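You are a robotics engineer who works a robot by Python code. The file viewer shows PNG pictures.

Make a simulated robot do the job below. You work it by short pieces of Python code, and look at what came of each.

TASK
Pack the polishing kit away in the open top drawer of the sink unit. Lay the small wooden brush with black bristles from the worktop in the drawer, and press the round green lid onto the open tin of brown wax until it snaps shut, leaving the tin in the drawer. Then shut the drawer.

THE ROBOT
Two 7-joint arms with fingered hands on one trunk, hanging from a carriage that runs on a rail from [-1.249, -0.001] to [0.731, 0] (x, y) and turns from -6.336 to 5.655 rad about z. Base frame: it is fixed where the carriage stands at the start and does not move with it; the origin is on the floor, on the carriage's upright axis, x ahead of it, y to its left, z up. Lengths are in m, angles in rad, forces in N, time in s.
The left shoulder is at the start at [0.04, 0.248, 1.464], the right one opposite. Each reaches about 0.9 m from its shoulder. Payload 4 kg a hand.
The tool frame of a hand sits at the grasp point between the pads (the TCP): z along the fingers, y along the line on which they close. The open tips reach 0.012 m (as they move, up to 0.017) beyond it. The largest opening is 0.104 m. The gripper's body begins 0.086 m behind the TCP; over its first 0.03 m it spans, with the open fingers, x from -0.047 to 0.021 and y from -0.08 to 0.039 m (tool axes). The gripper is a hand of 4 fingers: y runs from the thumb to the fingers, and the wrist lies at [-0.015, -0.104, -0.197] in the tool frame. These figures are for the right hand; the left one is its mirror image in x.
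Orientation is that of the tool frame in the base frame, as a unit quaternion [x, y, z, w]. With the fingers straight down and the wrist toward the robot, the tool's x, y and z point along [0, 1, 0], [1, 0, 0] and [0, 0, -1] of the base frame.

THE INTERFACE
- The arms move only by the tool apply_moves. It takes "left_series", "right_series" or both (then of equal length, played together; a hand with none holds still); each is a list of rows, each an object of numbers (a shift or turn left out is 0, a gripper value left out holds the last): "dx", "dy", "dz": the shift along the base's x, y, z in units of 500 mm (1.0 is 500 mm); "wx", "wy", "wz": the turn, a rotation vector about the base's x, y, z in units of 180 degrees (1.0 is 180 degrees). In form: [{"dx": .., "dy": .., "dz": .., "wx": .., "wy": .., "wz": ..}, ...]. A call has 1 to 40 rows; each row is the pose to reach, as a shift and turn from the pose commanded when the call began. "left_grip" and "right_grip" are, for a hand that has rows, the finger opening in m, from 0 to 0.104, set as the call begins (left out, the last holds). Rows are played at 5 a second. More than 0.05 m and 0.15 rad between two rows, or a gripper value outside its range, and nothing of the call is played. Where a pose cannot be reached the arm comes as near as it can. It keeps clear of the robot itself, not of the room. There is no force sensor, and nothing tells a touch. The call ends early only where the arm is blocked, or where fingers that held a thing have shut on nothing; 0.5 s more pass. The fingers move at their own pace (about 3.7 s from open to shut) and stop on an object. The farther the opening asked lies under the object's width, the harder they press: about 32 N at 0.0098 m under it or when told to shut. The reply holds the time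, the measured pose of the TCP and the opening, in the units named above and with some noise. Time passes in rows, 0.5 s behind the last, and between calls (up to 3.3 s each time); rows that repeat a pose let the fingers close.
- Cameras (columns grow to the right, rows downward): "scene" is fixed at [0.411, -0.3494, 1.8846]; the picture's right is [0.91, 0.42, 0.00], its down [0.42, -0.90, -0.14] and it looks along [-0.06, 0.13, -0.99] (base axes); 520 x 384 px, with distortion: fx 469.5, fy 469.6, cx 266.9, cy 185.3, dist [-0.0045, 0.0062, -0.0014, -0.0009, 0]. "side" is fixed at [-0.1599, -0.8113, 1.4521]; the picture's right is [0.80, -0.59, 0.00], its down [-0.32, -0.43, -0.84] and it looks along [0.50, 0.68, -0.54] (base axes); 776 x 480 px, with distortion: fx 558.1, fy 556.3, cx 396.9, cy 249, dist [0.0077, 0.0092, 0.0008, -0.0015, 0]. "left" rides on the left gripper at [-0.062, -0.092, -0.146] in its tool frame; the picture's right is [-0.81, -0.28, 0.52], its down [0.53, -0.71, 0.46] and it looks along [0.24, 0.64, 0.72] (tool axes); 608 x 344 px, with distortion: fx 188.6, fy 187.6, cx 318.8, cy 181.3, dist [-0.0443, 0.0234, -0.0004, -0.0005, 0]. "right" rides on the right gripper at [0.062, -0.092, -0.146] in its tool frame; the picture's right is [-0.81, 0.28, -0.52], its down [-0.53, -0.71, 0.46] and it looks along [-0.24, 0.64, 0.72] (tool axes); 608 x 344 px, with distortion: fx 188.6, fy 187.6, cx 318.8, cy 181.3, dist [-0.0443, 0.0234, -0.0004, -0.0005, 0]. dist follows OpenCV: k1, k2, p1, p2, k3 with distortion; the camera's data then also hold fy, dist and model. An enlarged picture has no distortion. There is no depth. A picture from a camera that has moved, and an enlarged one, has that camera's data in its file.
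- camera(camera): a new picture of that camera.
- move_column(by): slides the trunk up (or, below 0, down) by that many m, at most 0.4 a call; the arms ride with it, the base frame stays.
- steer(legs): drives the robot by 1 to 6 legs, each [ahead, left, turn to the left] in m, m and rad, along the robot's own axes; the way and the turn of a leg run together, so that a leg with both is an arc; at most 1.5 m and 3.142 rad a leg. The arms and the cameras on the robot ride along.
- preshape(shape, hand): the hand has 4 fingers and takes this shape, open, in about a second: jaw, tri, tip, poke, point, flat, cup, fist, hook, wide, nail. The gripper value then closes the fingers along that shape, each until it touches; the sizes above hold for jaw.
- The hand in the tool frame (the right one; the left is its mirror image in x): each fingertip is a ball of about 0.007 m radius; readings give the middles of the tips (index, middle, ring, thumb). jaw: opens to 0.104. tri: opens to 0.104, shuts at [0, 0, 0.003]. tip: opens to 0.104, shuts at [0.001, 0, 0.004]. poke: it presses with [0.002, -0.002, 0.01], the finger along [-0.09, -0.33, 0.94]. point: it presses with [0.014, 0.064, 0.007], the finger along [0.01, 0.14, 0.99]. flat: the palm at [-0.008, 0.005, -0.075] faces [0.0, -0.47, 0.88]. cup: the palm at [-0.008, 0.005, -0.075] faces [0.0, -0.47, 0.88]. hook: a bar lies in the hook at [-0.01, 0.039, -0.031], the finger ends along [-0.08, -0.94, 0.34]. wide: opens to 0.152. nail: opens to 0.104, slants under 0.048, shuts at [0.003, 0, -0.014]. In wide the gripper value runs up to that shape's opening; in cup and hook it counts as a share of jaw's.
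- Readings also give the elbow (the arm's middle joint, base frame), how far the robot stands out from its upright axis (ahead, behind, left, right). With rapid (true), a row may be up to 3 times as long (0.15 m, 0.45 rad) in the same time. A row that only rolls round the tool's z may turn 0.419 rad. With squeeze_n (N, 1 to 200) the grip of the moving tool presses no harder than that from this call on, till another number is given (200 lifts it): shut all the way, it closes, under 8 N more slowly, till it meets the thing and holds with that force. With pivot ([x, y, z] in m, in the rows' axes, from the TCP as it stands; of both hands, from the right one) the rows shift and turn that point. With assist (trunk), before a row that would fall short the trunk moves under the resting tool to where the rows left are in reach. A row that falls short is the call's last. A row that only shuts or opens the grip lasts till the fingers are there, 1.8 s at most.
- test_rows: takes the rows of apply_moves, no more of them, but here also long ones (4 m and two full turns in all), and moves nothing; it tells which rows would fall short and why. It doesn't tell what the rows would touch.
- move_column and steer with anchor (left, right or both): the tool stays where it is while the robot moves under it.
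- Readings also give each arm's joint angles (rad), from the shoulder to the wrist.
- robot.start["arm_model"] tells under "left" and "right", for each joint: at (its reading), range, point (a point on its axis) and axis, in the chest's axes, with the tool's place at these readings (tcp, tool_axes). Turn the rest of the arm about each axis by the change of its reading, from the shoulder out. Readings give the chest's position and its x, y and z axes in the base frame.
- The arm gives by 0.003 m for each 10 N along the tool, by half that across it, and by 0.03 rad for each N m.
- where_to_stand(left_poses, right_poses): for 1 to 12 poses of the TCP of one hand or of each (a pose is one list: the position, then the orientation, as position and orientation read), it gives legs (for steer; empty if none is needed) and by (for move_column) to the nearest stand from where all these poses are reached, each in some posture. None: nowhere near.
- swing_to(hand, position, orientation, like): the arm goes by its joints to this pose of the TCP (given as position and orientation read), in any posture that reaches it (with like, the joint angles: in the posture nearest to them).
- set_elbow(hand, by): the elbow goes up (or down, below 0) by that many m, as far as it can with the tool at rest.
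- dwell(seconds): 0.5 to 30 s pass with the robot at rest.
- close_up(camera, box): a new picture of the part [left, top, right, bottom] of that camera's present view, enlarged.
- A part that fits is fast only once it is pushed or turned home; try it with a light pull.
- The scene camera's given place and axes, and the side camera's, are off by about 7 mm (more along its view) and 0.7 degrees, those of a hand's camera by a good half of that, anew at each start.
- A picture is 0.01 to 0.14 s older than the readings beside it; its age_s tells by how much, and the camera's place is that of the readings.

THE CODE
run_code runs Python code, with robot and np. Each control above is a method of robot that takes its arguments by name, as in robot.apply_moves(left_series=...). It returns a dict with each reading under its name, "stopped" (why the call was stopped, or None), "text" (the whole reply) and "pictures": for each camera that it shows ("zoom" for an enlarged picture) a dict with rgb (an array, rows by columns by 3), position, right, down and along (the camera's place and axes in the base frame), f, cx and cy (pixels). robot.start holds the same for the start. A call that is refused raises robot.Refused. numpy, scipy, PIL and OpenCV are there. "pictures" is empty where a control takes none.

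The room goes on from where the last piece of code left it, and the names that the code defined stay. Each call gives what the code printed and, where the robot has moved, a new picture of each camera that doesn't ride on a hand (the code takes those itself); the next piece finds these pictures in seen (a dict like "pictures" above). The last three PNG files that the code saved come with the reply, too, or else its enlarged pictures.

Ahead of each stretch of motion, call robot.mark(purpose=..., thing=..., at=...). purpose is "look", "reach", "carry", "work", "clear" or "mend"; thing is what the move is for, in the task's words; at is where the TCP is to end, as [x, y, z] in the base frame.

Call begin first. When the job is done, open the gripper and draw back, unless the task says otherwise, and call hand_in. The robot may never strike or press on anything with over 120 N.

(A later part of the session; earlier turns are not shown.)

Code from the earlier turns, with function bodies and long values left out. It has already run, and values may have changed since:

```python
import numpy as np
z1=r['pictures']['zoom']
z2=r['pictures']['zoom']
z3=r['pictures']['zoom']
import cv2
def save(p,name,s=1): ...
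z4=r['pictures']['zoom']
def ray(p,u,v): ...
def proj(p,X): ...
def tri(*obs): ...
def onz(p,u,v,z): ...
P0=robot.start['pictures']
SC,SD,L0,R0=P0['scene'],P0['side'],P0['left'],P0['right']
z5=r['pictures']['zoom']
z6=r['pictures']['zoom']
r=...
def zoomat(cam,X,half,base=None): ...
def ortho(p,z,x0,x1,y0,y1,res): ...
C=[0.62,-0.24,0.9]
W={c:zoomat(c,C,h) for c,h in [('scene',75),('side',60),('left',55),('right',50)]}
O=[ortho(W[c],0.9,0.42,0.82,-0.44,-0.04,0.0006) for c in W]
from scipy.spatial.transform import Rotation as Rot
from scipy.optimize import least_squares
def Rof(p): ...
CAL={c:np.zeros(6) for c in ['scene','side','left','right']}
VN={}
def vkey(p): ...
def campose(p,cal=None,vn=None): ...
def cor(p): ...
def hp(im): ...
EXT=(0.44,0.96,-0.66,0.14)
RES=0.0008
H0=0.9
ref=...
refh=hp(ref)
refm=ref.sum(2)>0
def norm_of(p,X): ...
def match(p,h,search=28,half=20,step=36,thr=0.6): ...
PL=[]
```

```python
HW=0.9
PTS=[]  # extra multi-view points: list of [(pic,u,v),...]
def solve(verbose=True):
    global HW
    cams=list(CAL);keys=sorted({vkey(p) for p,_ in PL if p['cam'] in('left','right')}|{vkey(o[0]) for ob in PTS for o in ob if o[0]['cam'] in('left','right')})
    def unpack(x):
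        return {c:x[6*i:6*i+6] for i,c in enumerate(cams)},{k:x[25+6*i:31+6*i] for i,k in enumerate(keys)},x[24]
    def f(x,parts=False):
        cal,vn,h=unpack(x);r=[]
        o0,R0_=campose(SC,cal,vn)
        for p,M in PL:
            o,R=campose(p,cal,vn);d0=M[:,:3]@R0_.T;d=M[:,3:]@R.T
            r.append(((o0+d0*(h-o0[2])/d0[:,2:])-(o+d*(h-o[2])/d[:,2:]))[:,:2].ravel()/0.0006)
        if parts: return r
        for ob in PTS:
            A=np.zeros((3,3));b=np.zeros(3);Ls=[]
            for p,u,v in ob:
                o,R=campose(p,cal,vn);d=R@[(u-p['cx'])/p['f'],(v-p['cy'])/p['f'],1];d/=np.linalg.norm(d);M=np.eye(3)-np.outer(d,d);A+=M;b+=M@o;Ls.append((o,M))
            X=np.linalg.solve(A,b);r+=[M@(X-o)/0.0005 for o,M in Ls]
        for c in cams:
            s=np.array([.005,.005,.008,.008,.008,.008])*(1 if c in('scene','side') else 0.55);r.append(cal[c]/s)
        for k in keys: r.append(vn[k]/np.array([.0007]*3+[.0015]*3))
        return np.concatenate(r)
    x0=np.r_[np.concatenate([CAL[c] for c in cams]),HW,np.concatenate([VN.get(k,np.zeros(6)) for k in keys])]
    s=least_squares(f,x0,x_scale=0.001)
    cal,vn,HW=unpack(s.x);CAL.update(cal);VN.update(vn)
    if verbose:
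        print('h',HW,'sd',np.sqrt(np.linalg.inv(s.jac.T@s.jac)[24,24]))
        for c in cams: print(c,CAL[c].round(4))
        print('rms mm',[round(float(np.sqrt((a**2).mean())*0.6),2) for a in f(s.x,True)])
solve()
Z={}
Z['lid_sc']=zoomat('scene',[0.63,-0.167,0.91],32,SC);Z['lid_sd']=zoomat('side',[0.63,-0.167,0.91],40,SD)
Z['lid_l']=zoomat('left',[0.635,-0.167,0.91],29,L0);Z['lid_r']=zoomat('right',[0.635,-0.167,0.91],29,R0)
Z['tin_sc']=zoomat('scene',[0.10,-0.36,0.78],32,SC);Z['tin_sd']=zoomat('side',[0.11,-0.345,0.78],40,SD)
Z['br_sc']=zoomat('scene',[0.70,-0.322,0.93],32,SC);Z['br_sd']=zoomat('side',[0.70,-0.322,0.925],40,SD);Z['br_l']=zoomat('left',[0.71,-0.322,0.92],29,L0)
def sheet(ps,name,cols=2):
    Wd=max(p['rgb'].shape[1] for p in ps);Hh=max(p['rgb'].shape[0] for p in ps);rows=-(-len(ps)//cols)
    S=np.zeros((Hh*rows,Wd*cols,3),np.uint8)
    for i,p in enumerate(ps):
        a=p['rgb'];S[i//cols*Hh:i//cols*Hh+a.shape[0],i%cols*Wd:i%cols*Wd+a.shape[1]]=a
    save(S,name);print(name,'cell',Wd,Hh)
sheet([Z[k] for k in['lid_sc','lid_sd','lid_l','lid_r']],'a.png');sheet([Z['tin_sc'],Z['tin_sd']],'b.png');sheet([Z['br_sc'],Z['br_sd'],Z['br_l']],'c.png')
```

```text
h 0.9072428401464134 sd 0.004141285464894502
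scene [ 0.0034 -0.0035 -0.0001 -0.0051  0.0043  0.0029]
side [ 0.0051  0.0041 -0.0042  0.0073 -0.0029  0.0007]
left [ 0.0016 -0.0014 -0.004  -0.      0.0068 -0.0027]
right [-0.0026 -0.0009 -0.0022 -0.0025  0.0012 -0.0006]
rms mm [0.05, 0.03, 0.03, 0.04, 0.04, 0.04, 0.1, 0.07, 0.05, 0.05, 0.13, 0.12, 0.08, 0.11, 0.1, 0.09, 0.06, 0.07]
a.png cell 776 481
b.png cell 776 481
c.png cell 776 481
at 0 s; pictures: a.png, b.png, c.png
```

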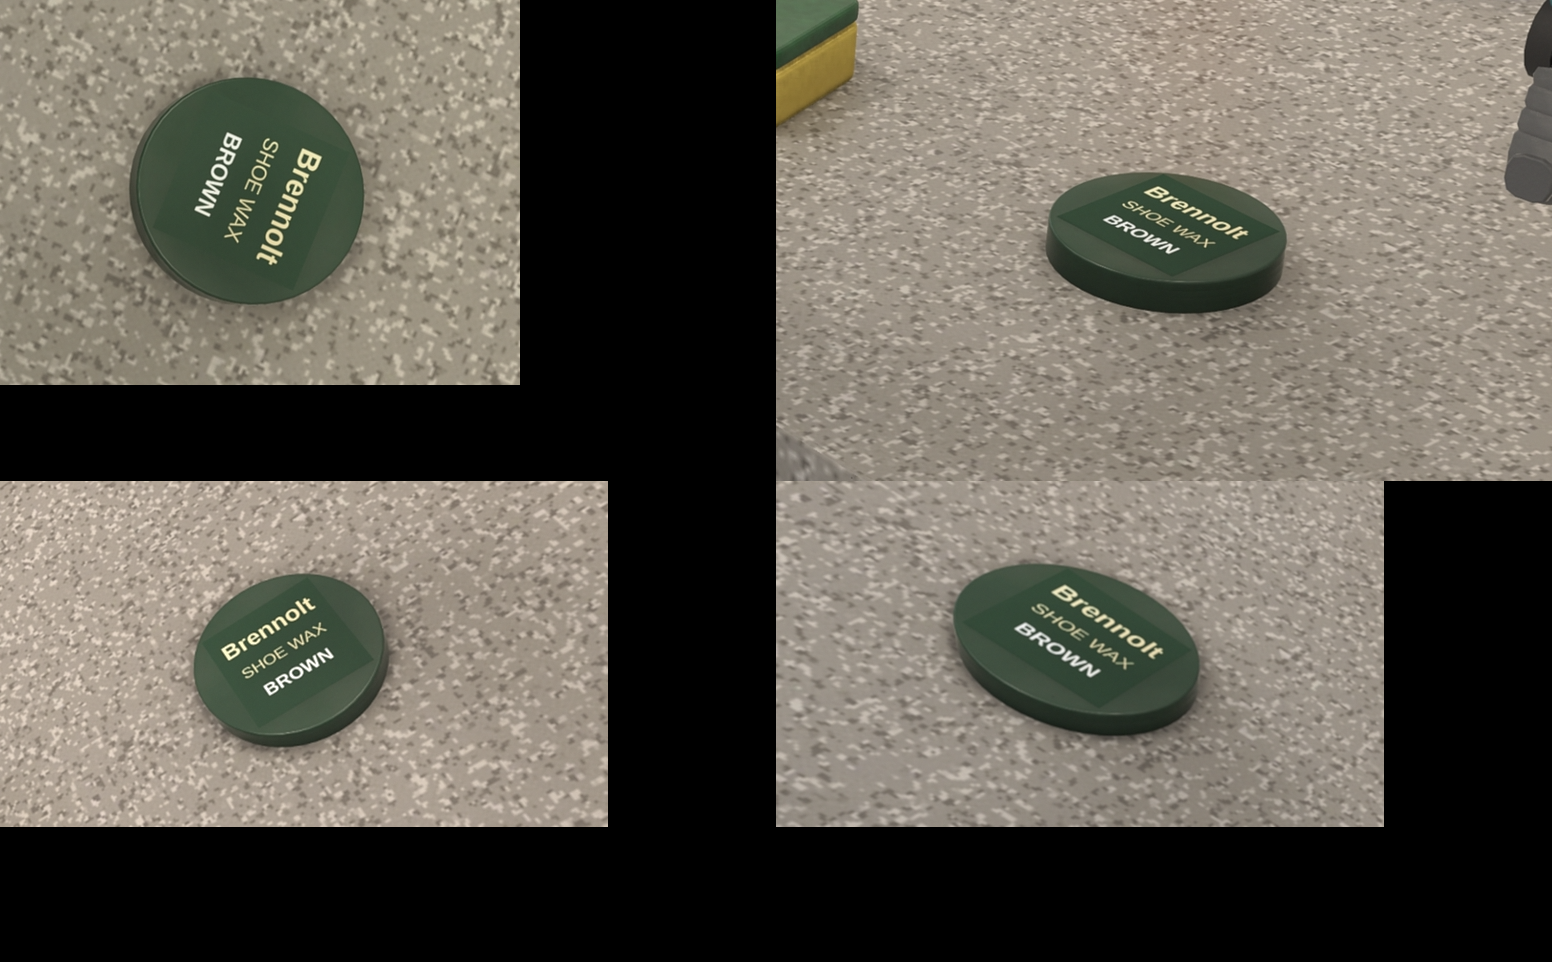

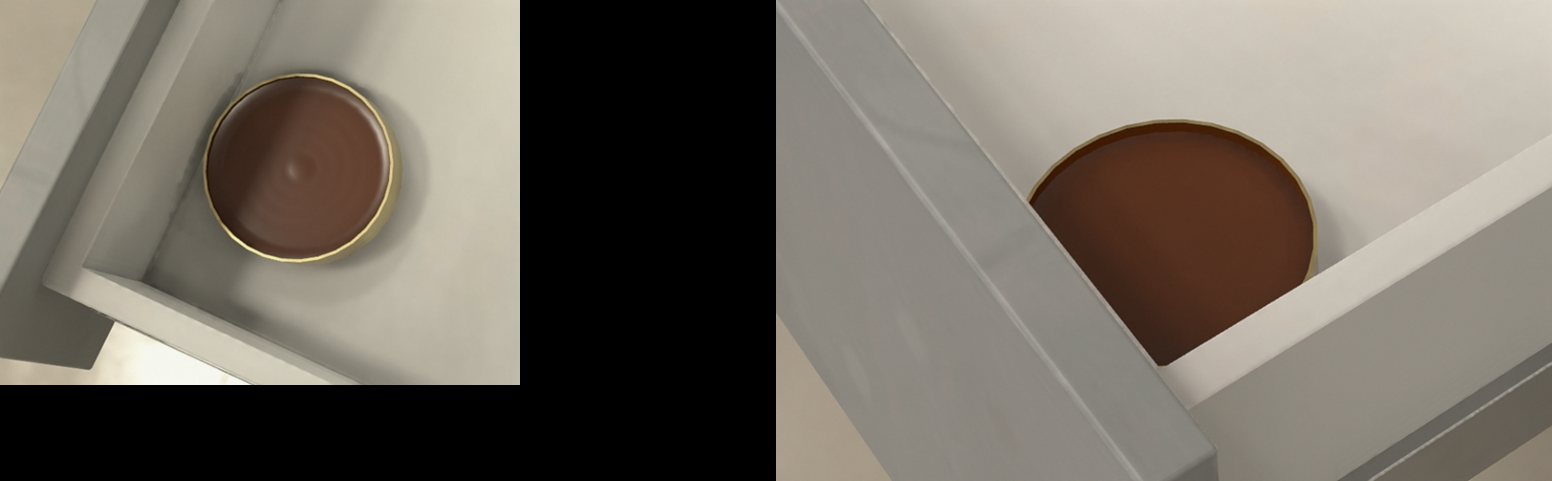

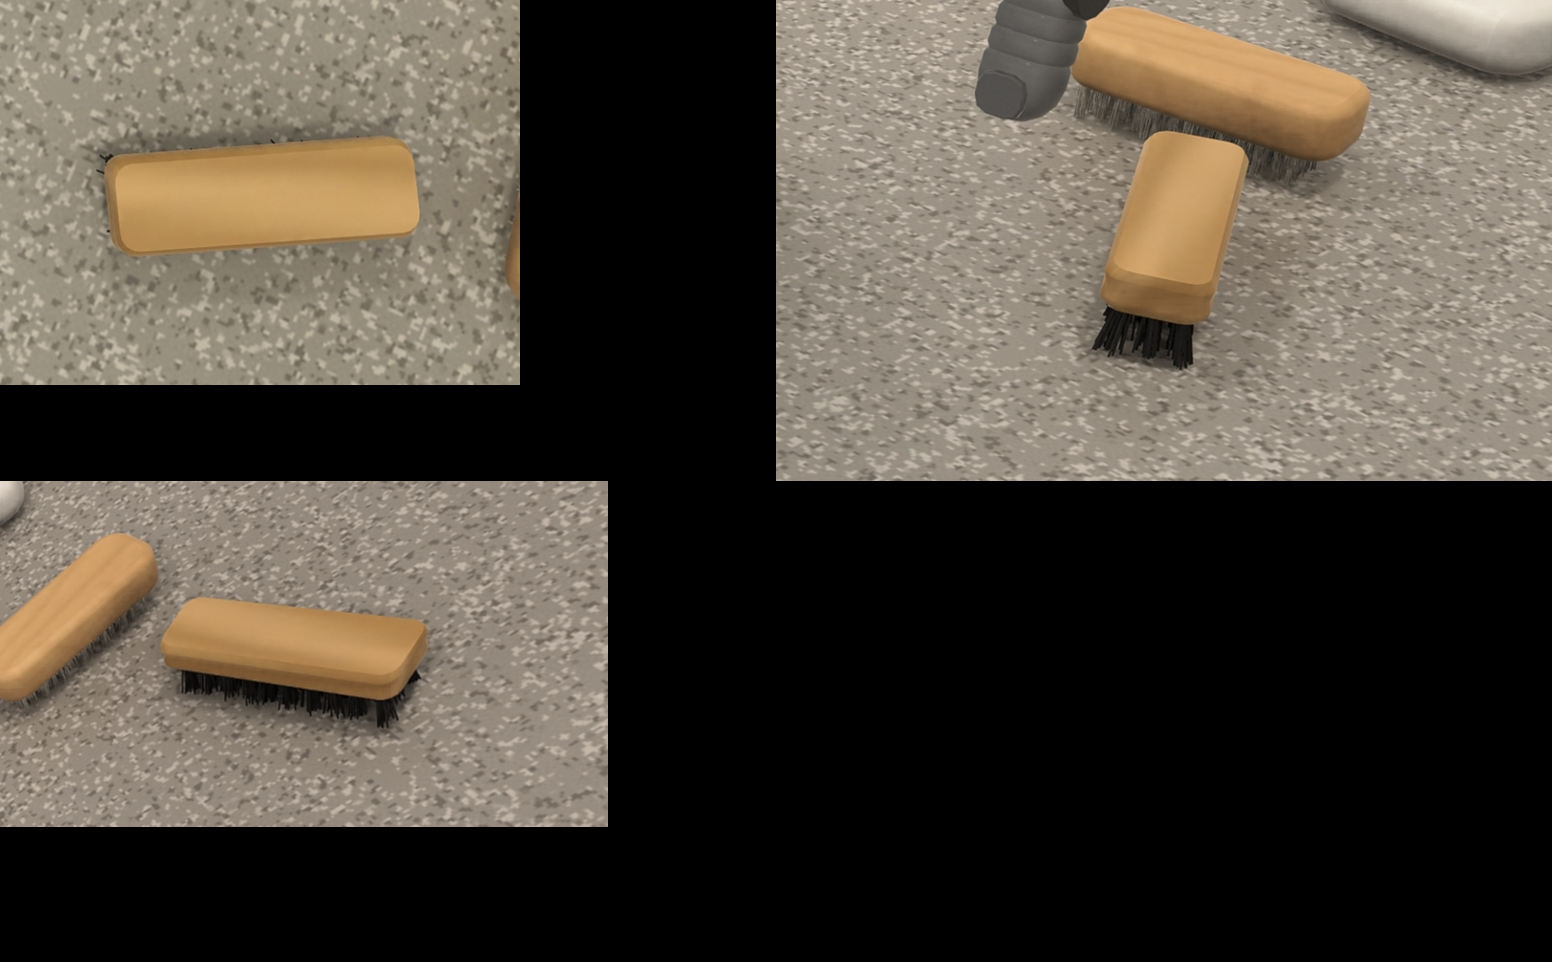

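```python
def circ(c,r,n=180,nrm=(0,0,1)):
    a=np.linspace(0,2*np.pi,n,endpoint=False);nrm=np.array(nrm,float);nrm/=np.linalg.norm(nrm);e1=np.cross([0,1,0],nrm);e1/=np.linalg.norm(e1);e2=np.cross(nrm,e1)
    return np.array(c)+r*(np.outer(np.cos(a),e1)+np.outer(np.sin(a),e2))
def greenmask(p):
    a=cv2.GaussianBlur(p['rgb'],(0,0),0.7).astype(float);m=((a[...,1]-a[...,0]>5)&(a[...,0]<100)).astype(np.uint8)
    return cv2.morphologyEx(m,cv2.MORPH_OPEN,np.ones((3,3)))
def contour(m):
    c=max(cv2.findContours(m,cv2.RETR_EXTERNAL,cv2.CHAIN_APPROX_NONE)[0],key=cv2.contourArea);return c[:,0].astype(float)
from scipy.spatial import ConvexHull
def hulld(uv,pts):
    E=ConvexHull(uv).equations;return (pts@E[:,:2].T+E[:,2]).max(1)
def fitlid():
    D=[(cor(Z[k]),contour(greenmask(Z[k]))[::4]) for k in['lid_sc','lid_sd','lid_l','lid_r']]
    def f(x): 
        P=np.vstack([circ([x[0],x[1],HW],x[3]),circ([x[0],x[1],HW+x[2]],x[3])])
        return np.concatenate([hulld(proj(q,P),c)+0.5 for q,c in D])
    s=least_squares(f,[0.63,-0.167,0.013,0.039],x_scale=0.001,loss='soft_l1');return s.x.round(4),s.fun.std()
print('lid',fitlid())
rim_sc=[(298,73),(204,167),(298,262.5),(394,167)]
rim_sd=[(1175-776,119.5),(1317-776,232),(1029-776,201),(1305-776,283),(1248-776,137),(1100-776,134.5),(1298-776,180)]
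def fittin():
    D=[(cor(Z['tin_sc']),np.array(rim_sc)),(cor(Z['tin_sd']),np.array(rim_sd))]
    s=least_squares(lambda x:np.concatenate([hulld(proj(q,circ(x[:3],x[3])),c) for q,c in D]),[0.11,-0.345,0.78,0.037],x_scale=0.001);return s.x.round(4),s.fun.round(1)
TIN,e=fittin();print('tin',TIN,e)
a,b=cor(Z['tin_sc']),cor(Z['tin_sd'])
print('panel top inner corner',tri((a,-32,352),(b,1215-776,447)),tri((cor(z4),6,340),(b,1215-776,447)))
# wall top: two views of the side wall's inner top edge
for z in(0.83,0.835,0.84,0.845): print(z,onz(a,84,267,z),onz(a,360,384,z),onz(b,1164-776,366,z),onz(b,775,134,z))
for z in(0.755,0.76,0.765,0.77): print('floor',z,onz(a,143,281,z))
a,b,c=cor(Z['br_sc']),cor(Z['br_sd']),cor(Z['br_l'])
print('brush near',tri((a,117,208),(b,1160-776,278),(c,413,651-481)),'far',tri((a,417,191),(b,1203-776,135),(c,177,621-481)))
print(onz(a,265,143,0.935),onz(a,270,247,0.935))
def overlay(p,curves,s=2):
    q=cor(p);im=cv2.resize(p['rgb'],None,fx=s,fy=s,interpolation=cv2.INTER_CUBIC)
    for P,col in curves:
        for u,v in proj(q,P): 
            if abs(u)<5000 and abs(v)<5000: cv2.circle(im,(int((u+.5)*s),int((v+.5)*s)),1,col,-1)
    return {'rgb':im}
cv=[(circ(TIN[:3],TIN[3],60),(255,0,0)),(circ(TIN[:3]-[0,0,0.02],TIN[3],60),(0,0,255))]
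sheet([overlay(Z['tin_sc'],cv,2),overlay(Z['tin_sd'],cv,1)],'a.png')
```

```text
lid (array([ 0.6338, -0.167 ,  0.0109,  0.0386]), np.float64(2.307009559765264))
tin [ 0.1156 -0.3417  0.7751  0.0373] [ 0.5  0.7  2.5  1.3  0.7  0.1 -1.8 -1.2 -0.7  1.3 -1.4]
panel top inner corner (array([ 0.0603, -0.4525,  0.8629]), [0.0001, 0.0001]) (array([ 0.0608, -0.452 ,  0.8618]), [0.0003, 0.0003])
0.83 [ 0.074  -0.4096  0.83  ] [ 0.1876 -0.4056  0.83  ] [ 0.0748 -0.4085  0.83  ] [ 0.1823 -0.4086  0.83  ]
0.835 [ 0.0756 -0.4093  0.835 ] [ 0.1887 -0.4053  0.835 ] [ 0.0729 -0.4118  0.835 ] [ 0.1796 -0.4119  0.835 ]
0.84 [ 0.0772 -0.409   0.84  ] [ 0.1898 -0.405   0.84  ] [ 0.071  -0.4151  0.84  ] [ 0.1768 -0.4152  0.84  ]
0.845 [ 0.0788 -0.4087  0.845 ] [ 0.1908 -0.4048  0.845 ] [ 0.0691 -0.4184  0.845 ] [ 0.1741 -0.4185  0.845 ]
floor 0.755 [ 0.074  -0.4093  0.755 ]
floor 0.76 [ 0.0755 -0.409   0.76  ]
floor 0.765 [ 0.077  -0.4087  0.765 ]
floor 0.77 [ 0.0785 -0.4085  0.77  ]
brush near (array([ 0.6637, -0.3464,  0.9389]), [0.0004, 0.0005, 0.0009]) far (array([ 0.7515, -0.2996,  0.9393]), [0.0008, 0.0009, 0.0015])
[ 0.7019 -0.3062  0.935 ] [ 0.7163 -0.3368  0.935 ]
a.png cell 1040 770
at 0 s; pictures: none, as the robot has not moved
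```

```python
def greenmask(p):
    a=cv2.GaussianBlur(p['rgb'],(0,0),0.7).astype(float);m=(((a[...,1]-a[...,0]>3)&(a[...,0]<100))|(a.max(2)<62)).astype(np.uint8)
    return cv2.morphologyEx(m,cv2.MORPH_OPEN,np.ones((5,5)))
LID,e=fitlid();print(LID,e)
cv=[(circ([LID[0],LID[1],HW],LID[3],60),(255,0,0)),(circ([LID[0],LID[1],HW+LID[2]],LID[3],60),(255,255,0))]
sheet([overlay(Z[k],cv,1) for k in['lid_sc','lid_sd','lid_l','lid_r']],'a.png')
cv=[(circ(TIN[:3],TIN[3],60),(255,0,0)),(circ(TIN[:3]-[0,0,0.02],TIN[3],60),(0,0,255))]
save(overlay(Z['tin_sc'],cv,2),'b.png')
```

```text
[ 0.6334 -0.1674  0.0112  0.039 ] 1.6024722564031075
a.png cell 776 481
at 0 s; pictures: a.png, b.png
```

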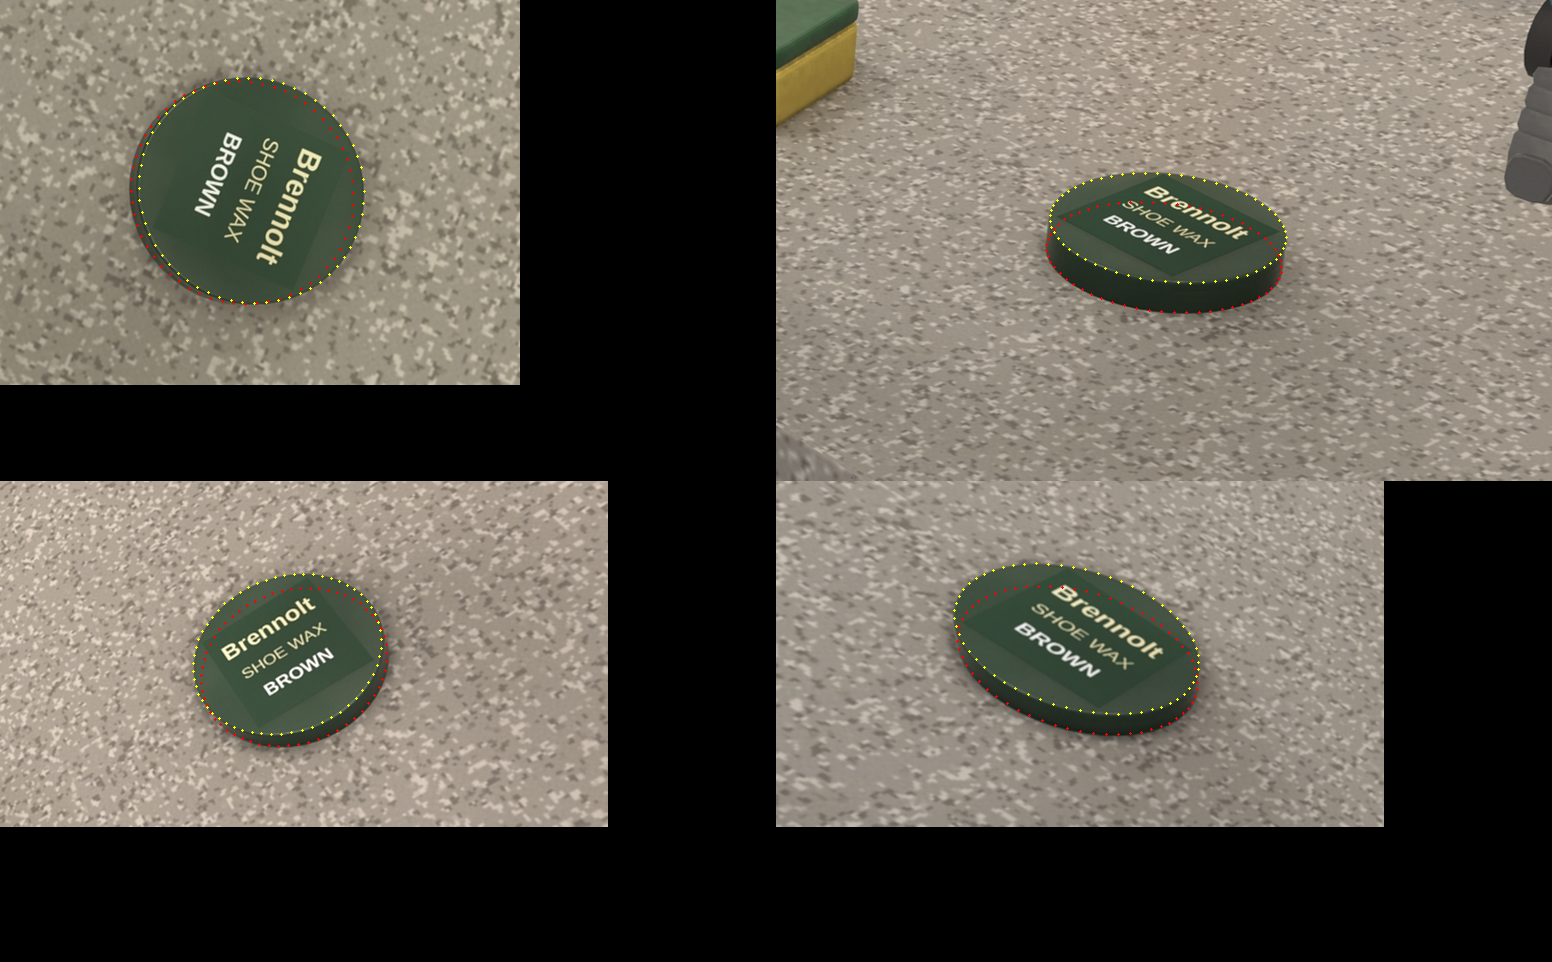

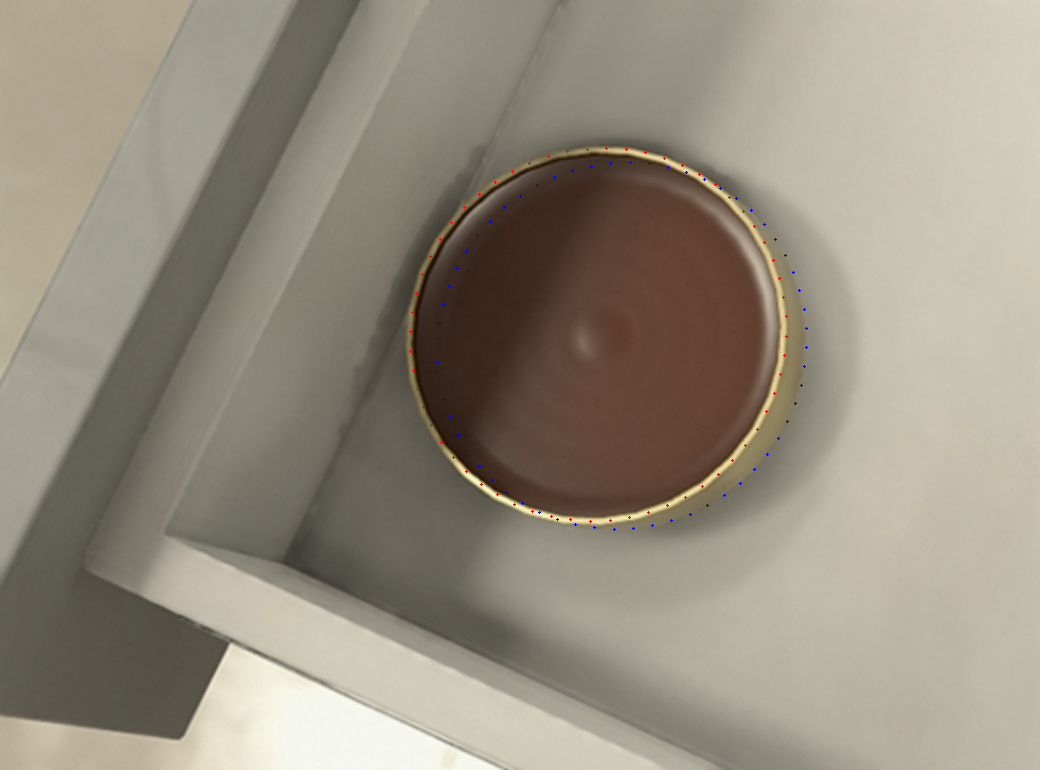

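```python
AM=robot.start['arm_model']
def Rtool(psi,tilt=0):
    # tool y heading psi (deg), fingers down; tilt>0 swings the fingers toward tool y's heading
    R=Rot.from_euler('z',psi,degrees=True)*Rot.from_euler('y',-tilt,degrees=True)*Rot.from_matrix(np.array([[0,1,0],[1,0,0],[0,0,-1.]]).T)
    return R
def fk(hand,q):
    m=AM[hand];R=np.eye(3);t=np.zeros(3);pts=[]
    for i in range(7):
        ax=np.array(m['axis'][i]);ax/=np.linalg.norm(ax);p=np.array(m['point'][i]);pts.append(R@p+t)
        Ri=Rot.from_rotvec(ax*(q[i]-m['at'][i])).as_matrix();t=R@(p-Ri@p)+t;R=R@Ri
    return R@m['tcp']+t,R@np.array(m['tool_axes']).T,np.array(pts)
def ik(hand,P,Rt,chest,q0,yaw=0):
    Rc=Rot.from_euler('z',yaw).as_matrix();P=Rc.T@(np.array(P)-chest);Rt=Rc.T@Rt.as_matrix();rg=np.array(AM[hand]['range'])
    def f(q):
        p,R,_=fk(hand,q);return np.r_[(p-P)*100,Rot.from_matrix(R@Rt.T).as_rotvec()*30,(q-q0)*0.1]
    s=least_squares(f,np.clip(q0,rg[:,0]+.051,rg[:,1]-.051),bounds=(rg[:,0]+.05,rg[:,1]-.05))
    return s.x,np.abs(s.fun[:6]).max(),Rc@fk(hand,s.x)[2][3]+chest
def pose(P,psi,tilt=0): return [float(v) for v in list(P)+list(Rtool(psi,tilt).as_quat())]
BR=np.array([0.7076,-0.323,0.933])
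for nm,ps in [('brush118',[pose(BR,118)]),('brush-62',[pose(BR,-62)]),('lid',[pose([0.633,-0.167,0.92],60)]),('tin',[pose([0.116,-0.342,0.78],90)]),
              ('all118',[pose(BR,118),pose([0.3,-0.15,0.78],90),pose([0.633,-0.167,0.92],60),pose([0.116,-0.342,0.78],90)]),
              ('all-62',[pose(BR,-62),pose([0.3,-0.15,0.78],0),pose([0.633,-0.167,0.92],30),pose([0.116,-0.342,0.78],90)])]:
    print(nm,robot.where_to_stand(right_poses=ps)['text'])
print('left brush',robot.where_to_stand(left_poses=[pose(BR,-62)])['text'])
def simul(hand,way,chest,q=None,yaw=0,n=6):
    q=np.array(AM[hand]['at']) if q is None else np.array(q)
    for (P0_,a0,t0),(P1,a1,t1) in zip(way[:-1],way[1:]):
        em=0
        for s in np.linspace(0,1,n+1)[1:]:
            q,e,el=ik(hand,np.array(P0_)*(1-s)+np.array(P1)*s,Rtool(a0*(1-s)+a1*s,t0*(1-s)+t1*s),np.array(chest),q,yaw);em=max(em,e)
        print('  ',np.round(P1,3),a1,'q',q.round(2),'err',round(em,2),'elbow',el.round(2))
for ch in ([0.2,0,1.40],[0.25,0,1.40]):
  for ab in (118,-62):
    print(ch,ab)
    simul('right',[(np.array(AM['right']['tcp'])+ch,0,0),(BR,ab,0),([0.3,-0.15,0.78],90 if ab>0 else 0,0),([0.633,-0.167,0.92],60,0),([0.116,-0.342,0.78],90,0)],ch)
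```

```text
brush118 legs: [[0.2994, 0.0002, 0.0]]
by: -0.1
brush-62 legs: [[0.1494, 0.0001, 0.0]]
by: -0.1
lid legs: [[0.0744, 0.0, 0.0]]
by: -0.1
tin legs: []
by: 0.0
all118 legs: [[0.2244, 0.0001, 0.0]]
by: -0.2
all-62 legs: [[0.0744, 0.0, 0.0]]
by: -0.2
left brush legs: [[0.2994, 0.0002, 0.0], [0.0, 0.0, -0.262]]
by: -0.2
[0.2, 0, 1.4] 118
   [ 0.708 -0.323  0.933] 118 q [-1.1   2.52  0.15  1.59  0.    0.79  0.66] err 6.56 elbow [ 0.49 -0.43  1.49]
   [ 0.3  -0.15  0.78] 90 q [-0.61  0.78 -0.6   1.96 -2.24  0.65  1.9 ] err 9.58 elbow [ 0.12 -0.46  1.19]
   [ 0.633 -0.167  0.92 ] 60 q [ 0.02  0.56 -0.38  1.86 -2.24  1.1   2.49] err 0.0 elbow [ 0.27 -0.41  1.12]
   [ 0.116 -0.342  0.78 ] 90 q [-1.1   1.2  -0.54  1.76 -0.41  0.28  0.08] err 0.0 elbow [ 0.13 -0.54  1.32]
[0.2, 0, 1.4] -62
   [ 0.708 -0.323  0.933] -62 q [-1.1   2.52  0.3   1.96  0.99 -0.91  2.6 ] err 5.92 elbow [ 0.49 -0.43  1.5 ]
   [ 0.3  -0.15  0.78] 0 q [-0.46  0.78 -1.15  1.94 -0.92 -1.06  1.73] err 11.01 elbow [ 0.14 -0.46  1.17]
   [ 0.633 -0.167  0.92 ] 60 q [ 0.76  1.01 -1.4   1.86  1.13 -0.57 -0.21] err 0.0 elbow [ 0.38 -0.51  1.26]
   [ 0.116 -0.342  0.78 ] 90 q [-0.04  1.34 -1.82  1.76  0.82  0.35 -0.91] err 0.0 elbow [ 0.23 -0.56  1.3 ]
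[0.25, 0, 1.4] 118
   [ 0.708 -0.323  0.933] 118 q [-1.1   2.52  0.1   1.65  0.03  0.76  0.61] err 5.14 elbow [ 0.54 -0.44  1.49]
   [ 0.3  -0.15  0.78] 90 q [-0.7   0.82 -0.65  1.98 -2.32  0.53  1.94] err 8.17 elbow [ 0.16 -0.47  1.2 ]
   [ 0.633 -0.167  0.92 ] 60 q [-0.13  0.64 -0.37  2.01 -2.27  1.05  2.55] err 0.0 elbow [ 0.28 -0.43  1.13]
   [ 0.116 -0.342  0.78 ] 90 q [-1.1   1.18 -0.65  1.7  -0.06  0.3  -0.32] err 0.01 elbow [ 0.18 -0.54  1.31]
[0.25, 0, 1.4] -62
   [ 0.708 -0.323  0.933] -62 q [-1.1   2.52  0.27  2.06  0.92 -0.96  2.71] err 4.99 elbow [ 0.54 -0.43  1.49]
   [ 0.3  -0.15  0.78] 0 q [-0.55  0.77 -1.18  1.91 -1.05 -1.08  1.81] err 11.13 elbow [ 0.17 -0.45  1.18]
   [ 0.633 -0.167  0.92 ] 60 q [ 0.68  1.09 -1.41  2.01  0.95 -0.54 -0.06] err 0.0 elbow [ 0.4  -0.52  1.27]
   [ 0.116 -0.342  0.78 ] 90 q [-0.99  1.22 -0.81  1.7   0.18  0.31 -0.51] err 0.0 elbow [ 0.19 -0.55  1.31]
at 0 s; pictures: scene, side
```

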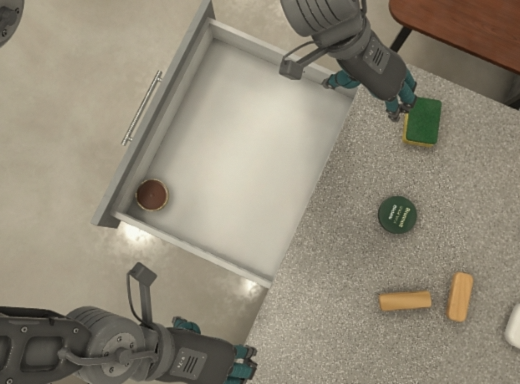

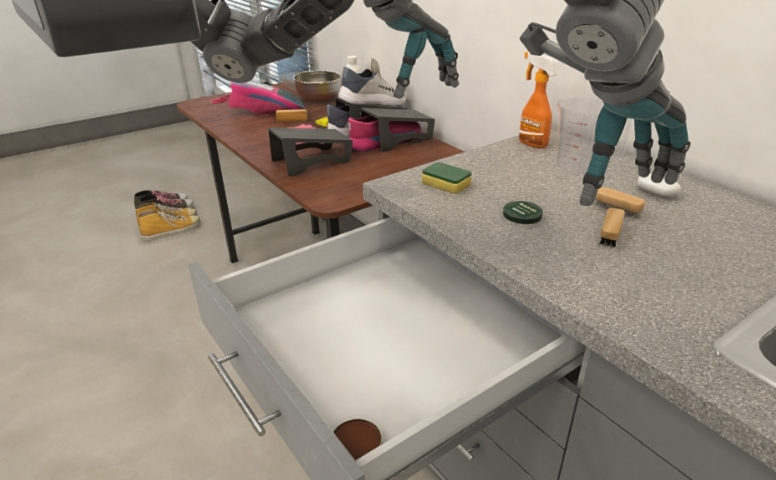

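```python
from scipy.spatial.transform import Slerp
def row(P,R,P0_,R0_):
    d=(np.array(P)-P0_)/0.5;w=(R*R0_.inv()).as_rotvec()/np.pi
    return dict(dx=float(d[0]),dy=float(d[1]),dz=float(d[2]),wx=float(w[0]),wy=float(w[1]),wz=float(w[2]))
Pst=np.array([0.3988,-0.4958,1.170]);Rst=Rtool(0)
def trystand(cx,yaw,dz,way):
    Y=Rot.from_euler('z',-yaw)
    rows=[row(Y.apply(np.array(P)-[cx,0,dz]),Y*Rtool(a),Pst,Rst) for P,a in way]
    return robot.test_rows(right_series=rows)['text']
up=np.array([0,0,0.07])
for st in [(0.25,0,-0.15),(0.3,0,-0.12),(0.15,0.6,-0.12),(0.2,0.5,-0.12)]:
  for ab,ad in((118,90),(-62,0)):
    way=[(BR+up,ab),(BR,ab),(BR+up,ab),([0.3,-0.2,0.98],ad),([0.3,-0.2,0.78],ad),([0.32,-0.2,0.98],ad),([0.633,-0.167,0.98],80),([0.633,-0.167,0.92],80)]
    print(st,ab,trystand(*st,way))
print('jug',tri((cor(SD),577,163),(cor(L0),324,137),(cor(R0),217,47)),'jug top',tri((cor(SD),582,104),(cor(L0),300,104)))
print('spray',onz(cor(SD),534,143,HW),tri((cor(SD),540,58),(cor(L0),241,117)))
print('wall',onz(cor(R0),300,80,HW),'sink',onz(cor(SD),716,345,HW))
print('cabinet front', tri((cor(SD),580,398),(cor(R0),239,228)))
```

```text
(0.25, 0, -0.15) 118 right hand would fall short: row 4, 5, 6, 7 (row 4: joint 4 at its end (1 is at the shoulder); short by 0.176 m and 0.192 rad; another posture of the arm reaches the last pose; with assist the robot looks for a place from which the rows are in reach)
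right fingertips at the last pose, as now bent (base frame): [[0.387, -0.109, 1.067], [0.404, -0.111, 1.066], [0.421, -0.114, 1.07], [0.373, -0.225, 1.068]]
(0.25, 0, -0.15) -62 right hand would fall short: row 4, 5, 6, 7, 8 (row 4: joint 4 at its end (1 is at the shoulder); short by 0.327 m and 0.82 rad; another posture of the arm reaches the last pose; with assist the robot looks for a place from which the rows are in reach)
right fingertips at the last pose, as now bent (base frame): [[0.387, -0.109, 1.067], [0.404, -0.111, 1.066], [0.421, -0.114, 1.07], [0.373, -0.225, 1.068]]
(0.3, 0, -0.12) 118 right hand would fall short: row 4, 5, 6, 7, 8 (row 4: joint 4 at its end (1 is at the shoulder); short by 0.2 m and 0.227 rad; another posture of the arm reaches the last pose; with assist the robot looks for a place from which the rows are in reach)
right fingertips at the last pose, as now bent (base frame): [[0.337, -0.109, 1.037], [0.354, -0.111, 1.036], [0.371, -0.114, 1.04], [0.323, -0.225, 1.038]]
(0.3, 0, -0.12) -62 right hand would fall short: row 4, 5, 6, 7, 8 (row 4: joint 4 at its end (1 is at the shoulder); short by 0.357 m and 0.908 rad; another posture of the arm reaches the last pose; with assist the robot looks for a place from which the rows are in reach)
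right fingertips at the last pose, as now bent (base frame): [[0.337, -0.109, 1.037], [0.354, -0.111, 1.036], [0.371, -0.114, 1.04], [0.323, -0.225, 1.038]]
(0.15, 0.6, -0.12) 118 right hand would fall short: row 4, 5, 6, 7 (row 4: joint 4 at its end (1 is at the shoulder); short by 0.144 m and 0.157 rad; another posture of the arm reaches the last pose; with assist the robot looks for a place from which the rows are in reach)
right fingertips at the last pose, as now bent (base frame): [[0.341, -0.365, 1.037], [0.353, -0.376, 1.036], [0.366, -0.388, 1.04], [0.263, -0.453, 1.038]]
(0.15, 0.6, -0.12) -62 right hand would fall short: row 4, 5, 6, 7 (row 4: joint 4 at its end (1 is at the shoulder); short by 0.337 m and 0.855 rad; another posture of the arm reaches the last pose; with assist the robot looks for a place from which the rows are in reach)
right fingertips at the last pose, as now bent (base frame): [[0.341, -0.365, 1.037], [0.353, -0.376, 1.036], [0.366, -0.388, 1.04], [0.263, -0.453, 1.038]]
(0.2, 0.5, -0.12) 118 right hand would fall short: row 4, 5, 6, 7, 8 (row 4: joint 4 at its end (1 is at the shoulder); short by 0.182 m and 0.209 rad; another posture of the arm reaches the last pose; with assist the robot looks for a place from which the rows are in reach)
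right fingertips at the last pose, as now bent (base frame): [[0.331, -0.305, 1.037], [0.345, -0.315, 1.036], [0.359, -0.325, 1.04], [0.263, -0.4, 1.038]]
(0.2, 0.5, -0.12) -62 right hand would fall short: row 4, 5, 6, 7, 8 (row 4: joint 4 at its end (1 is at the shoulder); short by 0.366 m and 0.925 rad; another posture of the arm reaches the last pose; with assist the robot looks for a place from which the rows are in reach)
right fingertips at the last pose, as now bent (base frame): [[0.331, -0.305, 1.037], [0.345, -0.315, 1.036], [0.359, -0.325, 1.04], [0.263, -0.4, 1.038]]
jug (array([ 0.9021, -0.0813,  0.914 ]), [0.0085, 0.0119, 0.0034]) jug top (array([ 0.8844, -0.0836,  1.0646]), [0.002, 0.002])
spray [0.9493 0.0856 0.9072] (array([0.9256, 0.0834, 1.1268]), [0.001, 0.001])
wall [ 1.0847 -0.3328  0.9072] sink [ 0.5654 -0.6019  0.9072]
cabinet front (array([ 0.5053, -0.4515,  0.7064]), [0.0015, 0.0015])
at 0 s; pictures: scene, side
```

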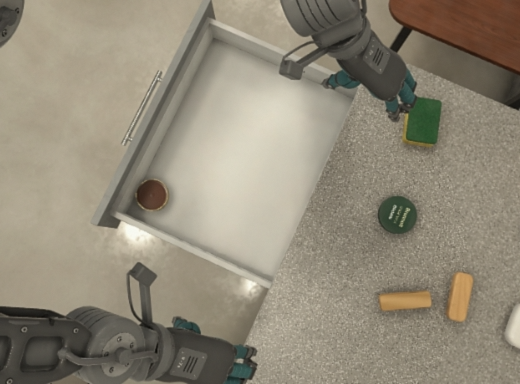

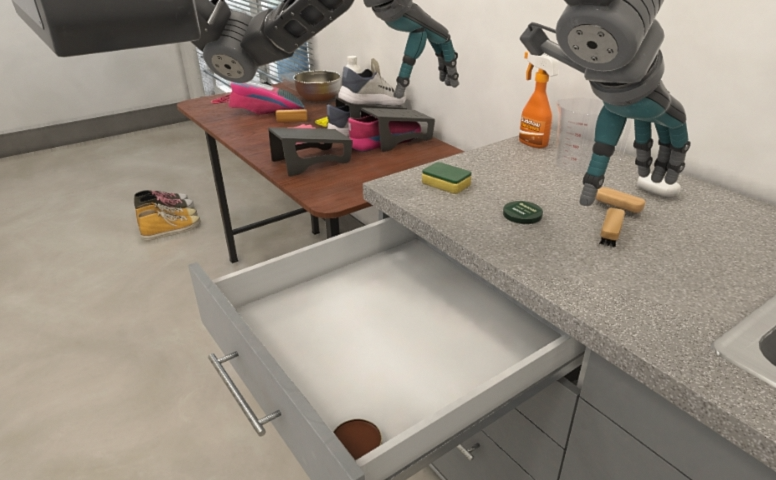

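```python
for q4 in (0.1,0.4,0.7,1.0,1.5,2.0,2.3,2.5):
    q=np.array(AM['right']['at']);q[3]=q4;pt=fk('right',q)[2];print(q4,np.linalg.norm(pt[5]-pt[1]).round(3),end='; ')
print()
for st,ab,ad,al in [((0.2,0,0),118,90,70),((0.23,0,0),118,90,70),((0.26,0,0),118,90,70),((0.1,0,0),-62,-20,20),((0.14,0,0),-62,-20,20),((0.12,0.5,0),118,90,70)]:
    way=[(BR+up,ab),(BR,ab),(BR+[0,0,0.04],ab),([0.37,-0.1,0.965],ad),([0.3,-0.1,0.88],ad),([0.3,-0.1,0.78],ad),([0.3,-0.1,0.88],ad),([0.38,-0.1,0.965],ad),([0.633,-0.167,0.98],al),([0.633,-0.167,0.92],al)]
    print(st,ab,trystand(*st,way).split('\n')[0])
```

```text
0.1 0.678; 0.4 0.675; 0.7 0.656; 1.0 0.623; 1.5 0.537; 2.0 0.418; 2.3 0.333; 2.5 0.273; 
(0.2, 0, 0) 118 every row is in reach
(0.23, 0, 0) 118 every row is in reach
(0.26, 0, 0) 118 every row is in reach
(0.1, 0, 0) -62 every row is in reach
(0.14, 0, 0) -62 every row is in reach
(0.12, 0.5, 0) 118 every row is in reach
at 0 s; pictures: scene, side
```

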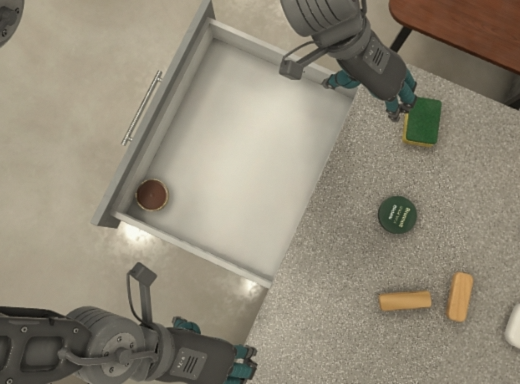

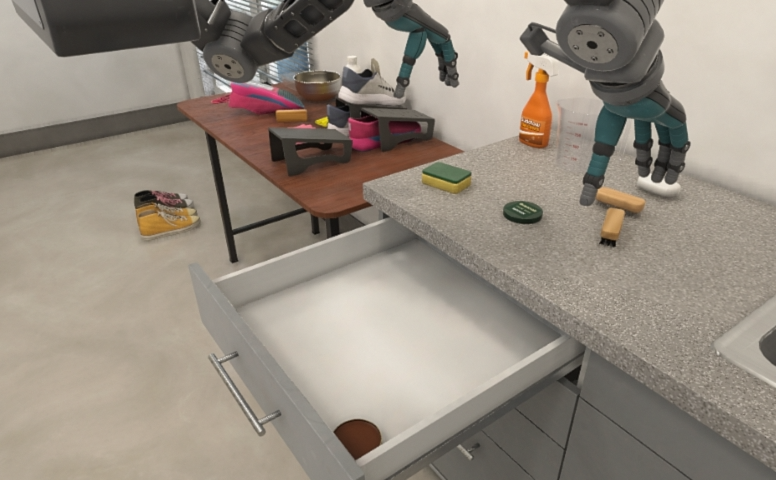

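```python
from scipy.ndimage import gaussian_filter1d
LOG=[]
def fkworld(r,hand='right'):
    p,R,_=fk(hand,np.array(r[hand+'_joint angles']));A=np.array(r['chest axes']).T
    return A@p+np.array(r['chest position']),Rot.from_matrix(A@R)
def show(r):
    LOG.append(r)
    print('t',r['t'],'stopped',r['stopped'],'| pos',r['right_position'],'fk',fkworld(r)[0].round(4),'cmd',CMD['P'].round(4),'rot err',(Rot.from_quat(r['right_orientation'])*CMD['R'].inv()).as_rotvec().round(3),'gap',r['right_finger_gap'])
    print('   tips',np.array(r['right_fingertips']).tolist(),'\n   q',r['right_joint angles'],'elbow',r['right_elbow'],'chest',r['chest position'])
def path(way,v=0.04,w=0.135,blend=0.6,ramp=3):
    Ps=[CMD['P']]+[np.array(a,float) for a,_ in way];Rs=[CMD['R']]+[b for _,b in way]
    T=np.r_[0,np.cumsum([max(np.linalg.norm(Ps[i+1]-Ps[i])/v,(Rs[i+1]*Rs[i].inv()).magnitude()/w,1e-3) for i in range(len(way))])]
    tt=np.linspace(0,T[-1],400);Wv=np.array([(R*Rs[0].inv()).as_rotvec() for R in Rs])
    Y=np.stack([np.interp(tt,T,c) for c in np.c_[np.array(Ps),Wv].T],1)
    if len(way)>1 and blend:
        E=np.vstack([2*Y[0]-Y[:0:-1],Y,2*Y[-1]-Y[-2::-1]]);Y=gaussian_filter1d(E,blend/(tt[1]),axis=0)[399:799]
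    n=1
    while True:
        sp=np.array([min(1,(i+1)/ramp,(n-i)/ramp) for i in range(n)])
        if sp.sum()>=T[-1]: break
        n+=1
    s=np.cumsum(sp)/sp.sum()*T[-1];Y=np.stack([np.interp(s,tt,c) for c in Y.T],1)
    return [(y[:3],Rot.from_rotvec(y[3:])*Rs[0]) for y in Y]
def play(ps,grip=None,test=False,**kw):
    rows=[row(P,R,CMD['P'],CMD['R']) for P,R in ps]
    if test: print(len(rows),robot.test_rows(right_series=rows)['text']);return
    if grip is not None: kw['right_grip']=grip
    r=robot.apply_moves(right_series=rows,**kw)
    CMD['P'],CMD['R']=np.array(ps[-1][0]),ps[-1][1];show(r)
    if r['stopped']: print(r['text'])
    return r
robot.mark(purpose='reach',thing='small wooden brush with black bristles',at=[0.708,-0.323,0.937])
r=robot.steer(legs=[[0.22,0,0]]);print(r['text'])
CMD={'P':(np.array(r['right_position'])+fkworld(r)[0])/2,'R':Rtool(0)};show(r)
r=play(path([(BR+[0,0,0.075],Rtool(118))]),grip=0.064)
print(r['pictures'].keys())
Rr=robot.camera(camera='right')['pictures']['right'];Rr['cam']='right';save(Rr,'a.png',2)
```

```text
t: 1.9
left_position: [0.6737, -0.0724, 1.1763]
left_orientation: [0.708, 0.706, 0.001, 0.0]
left_finger_gap: 0.1035
left_shape: jaw
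left_fingertips: [[-0.0056, 0.058, 0.0034], [0.0108, 0.0596, 0.0045], [0.0286, 0.0603, 0.0008], [0.0, -0.0591, 0.0018]]
left_joint angles: [0.641, 0.054, -1.025, 1.897, 0.024, -1.848, 1.033]
left_elbow: [0.4659, 0.24, 1.2122]
right_position: [0.6175, -0.4959, 1.1708]
right_orientation: [0.707, 0.707, 0.0, 0.0]
right_finger_gap: 0.1038
right_shape: jaw
right_fingertips: [[0.0062, 0.0587, 0.0035], [-0.0113, 0.0596, 0.0034], [-0.0281, 0.0589, 0.001], [-0.0003, -0.0594, 0.0017]]
right_joint angles: [-0.072, 2.229, -0.707, 2.143, 0.271, -0.096, 1.785]
right_elbow: [0.2944, -0.5158, 1.6426]
trunk travel left (down, up): [-0.586, 0.177]
robot x, y, heading: [0.2152, -0.0012, -0.004]
stands out: [0.53, 0.094, 0.32, 0.594]
chest position: [0.2199, -0.0008, 1.4641]
chest axes: [[1.0, -0.0011, 0.0001], [0.0011, 1.0, 0.0], [-0.0001, 0.0, 1.0]]
t 1.9 stopped None | pos [0.6175, -0.4959, 1.1708] fk [ 0.6183 -0.4972  1.17  ] cmd [ 0.6179 -0.4965  1.1704] rot err [0. 0. 0.] gap 0.1038
   tips [[0.0062, 0.0587, 0.0035], [-0.0113, 0.0596, 0.0034], [-0.0281, 0.0589, 0.001], [-0.0003, -0.0594, 0.0017]] 
   q [-0.072, 2.229, -0.707, 2.143, 0.271, -0.096, 1.785] elbow [0.2944, -0.5158, 1.6426] chest [0.2199, -0.0008, 1.4641]
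t 7.5 stopped None | pos [0.7076, -0.3243, 1.0069] fk [ 0.7093 -0.3233  1.0067] cmd [ 0.7076 -0.323   1.008 ] rot err [ 0.001  0.002 -0.002] gap 0.0624
   tips [[0.006, 0.0387, 0.0044], [-0.011, 0.0388, 0.0037], [-0.0273, 0.0388, -0.0004], [-0.0004, -0.0404, 0.0028]] 
   q [0.634, 0.745, -0.728, 1.187, -1.578, 1.621, 1.251] elbow [0.4279, -0.4507, 1.2752] chest [0.2214, -0.0002, 1.4637]
dict_keys([])
at 7 s; pictures: scene, side, a.png
```

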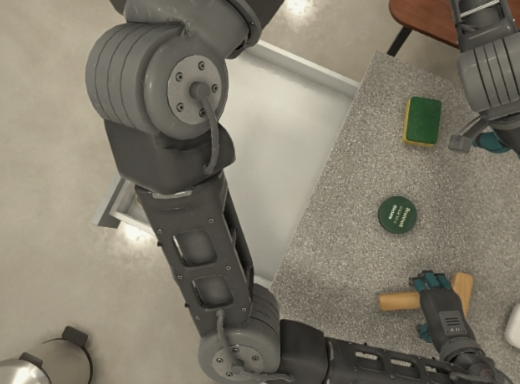

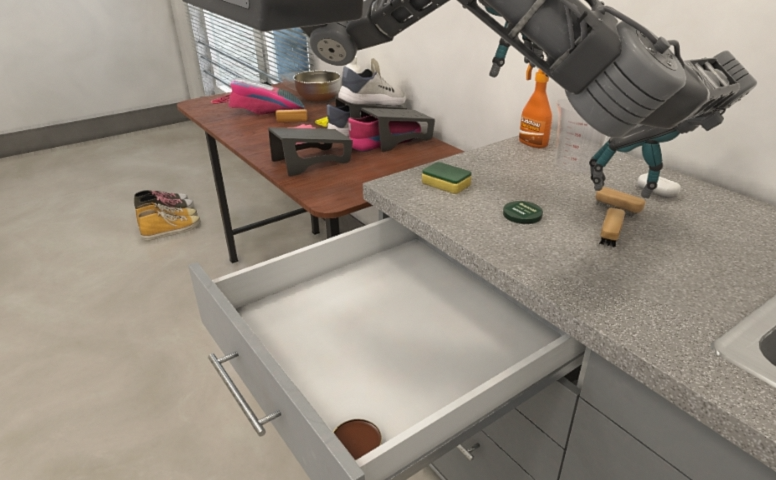

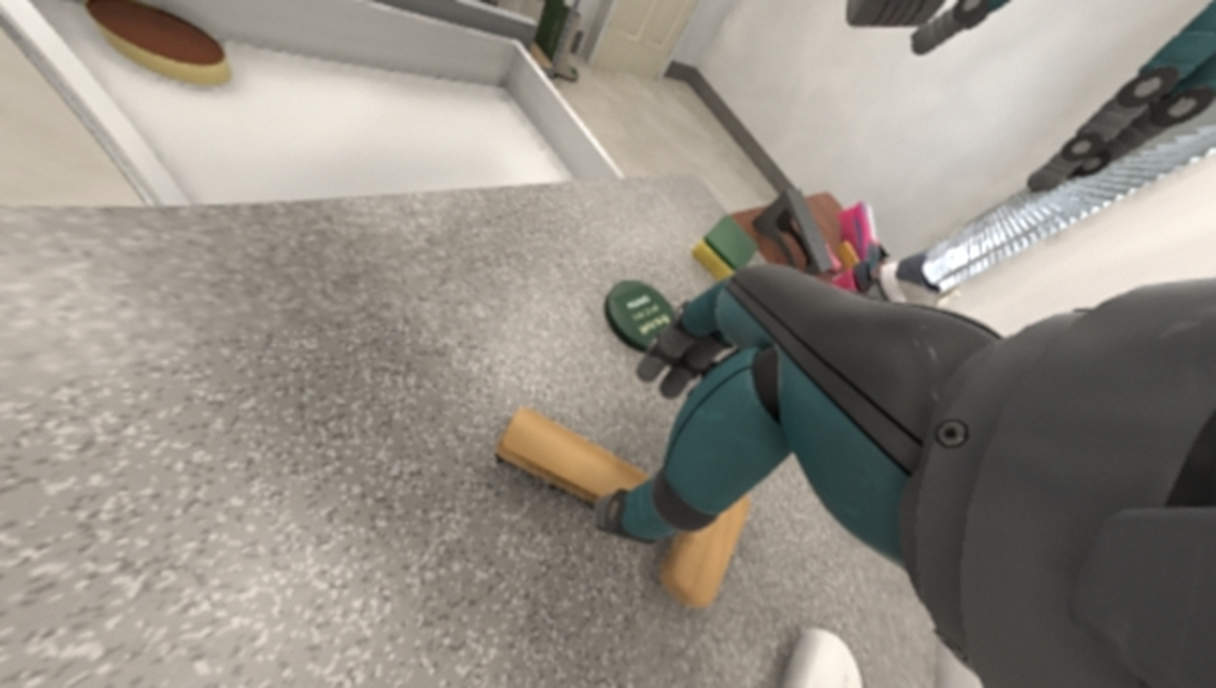

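```python
def addview(cam,spots,hf):
    base=robot.camera(camera=cam)['pictures'][cam];base['cam']=cam;n=[]
    for X in spots:
        p=zoomat(cam,[*X,HW],hf,base);M=match(p,HW,search=14,step=30);n.append(len(M))
        if len(M): PL.append((p,M))
    print(cam,n);return base
R1=addview('right',[(0.53,-0.42),(0.53,-0.25),(0.53,-0.08),(0.66,-0.46)],65)
L1=addview('left',[(0.7,-0.08),(0.7,-0.22),(0.8,-0.2),(0.55,-0.3)],45)
solve()
def remeasure():
    global LID,TIN,BR
    LID,e=fitlid();TIN,e2=fittin();print('lid',LID,e,'tin',TIN,e2.std())
    a,b,c=cor(Z['br_sc']),cor(Z['br_sd']),cor(Z['br_l'])
    n_=tri((a,117,208),(b,1160-776,278),(c,413,651-481))[0];f_=tri((a,417,191),(b,1203-776,135),(c,177,621-481))[0];print('brush',(n_+f_)/2,np.degrees(np.arctan2(*(f_-n_)[1::-1])))
remeasure()
Z['tin_r1']=zoomat('right',TIN[:3],35,R1)
cv=[(circ(TIN[:3],TIN[3],60),(255,0,0)),(circ(TIN[:3]-[0,0,0.02],TIN[3],60),(0,0,255))]
save(overlay(Z['tin_r1'],cv,2),'a.png')
def tipsW(r): 
    P=(np.array(r['right_position'])+fkworld(r)[0])/2;return P+Rot.from_quat(r['right_orientation']).apply(np.array(r['right_fingertips']))
def balls(p,T): 
    o=campose(p)[0];return [(circ(t,0.007,24,t-o),(255,0,0)) for t in T]
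p=zoomat('side',CMD['P'],40,SD);save(overlay(p,balls(p,tipsW(r)),2),'b.png')
p=zoomat('right',CMD['P'],70,R1);save(overlay(p,balls(p,tipsW(r)),2),'c.png')
```

```text
right [38, 90, 74, 12]
left [40, 45, 47, 17]
h 0.9096613873415786 sd 0.0024558161144737542
scene [ 0.003  -0.0032  0.003  -0.0052  0.0042  0.0047]
side [ 0.0045  0.0026 -0.0007  0.0072 -0.0015  0.0016]
left [ 0.0021 -0.0018 -0.0043  0.0008  0.0072 -0.0015]
right [-0.0028 -0.0012 -0.0027 -0.0033  0.0024  0.0005]
rms mm [0.05, 0.03, 0.03, 0.04, 0.04, 0.04, 0.1, 0.07, 0.04, 0.05, 0.13, 0.11, 0.09, 0.11, 0.1, 0.09, 0.05, 0.07, 0.05, 0.06, 0.62, 0.04, 0.05, 0.05, 0.06, 0.58]
lid [ 0.6317 -0.1691  0.0111  0.0388] 1.602701866798808 tin [ 0.1165 -0.3416  0.7784  0.0371] 1.253425059652666
brush [ 0.7053  -0.32395  0.9413 ] 28.014612430775443
at 7 s; pictures: a.png, b.png, c.png
```

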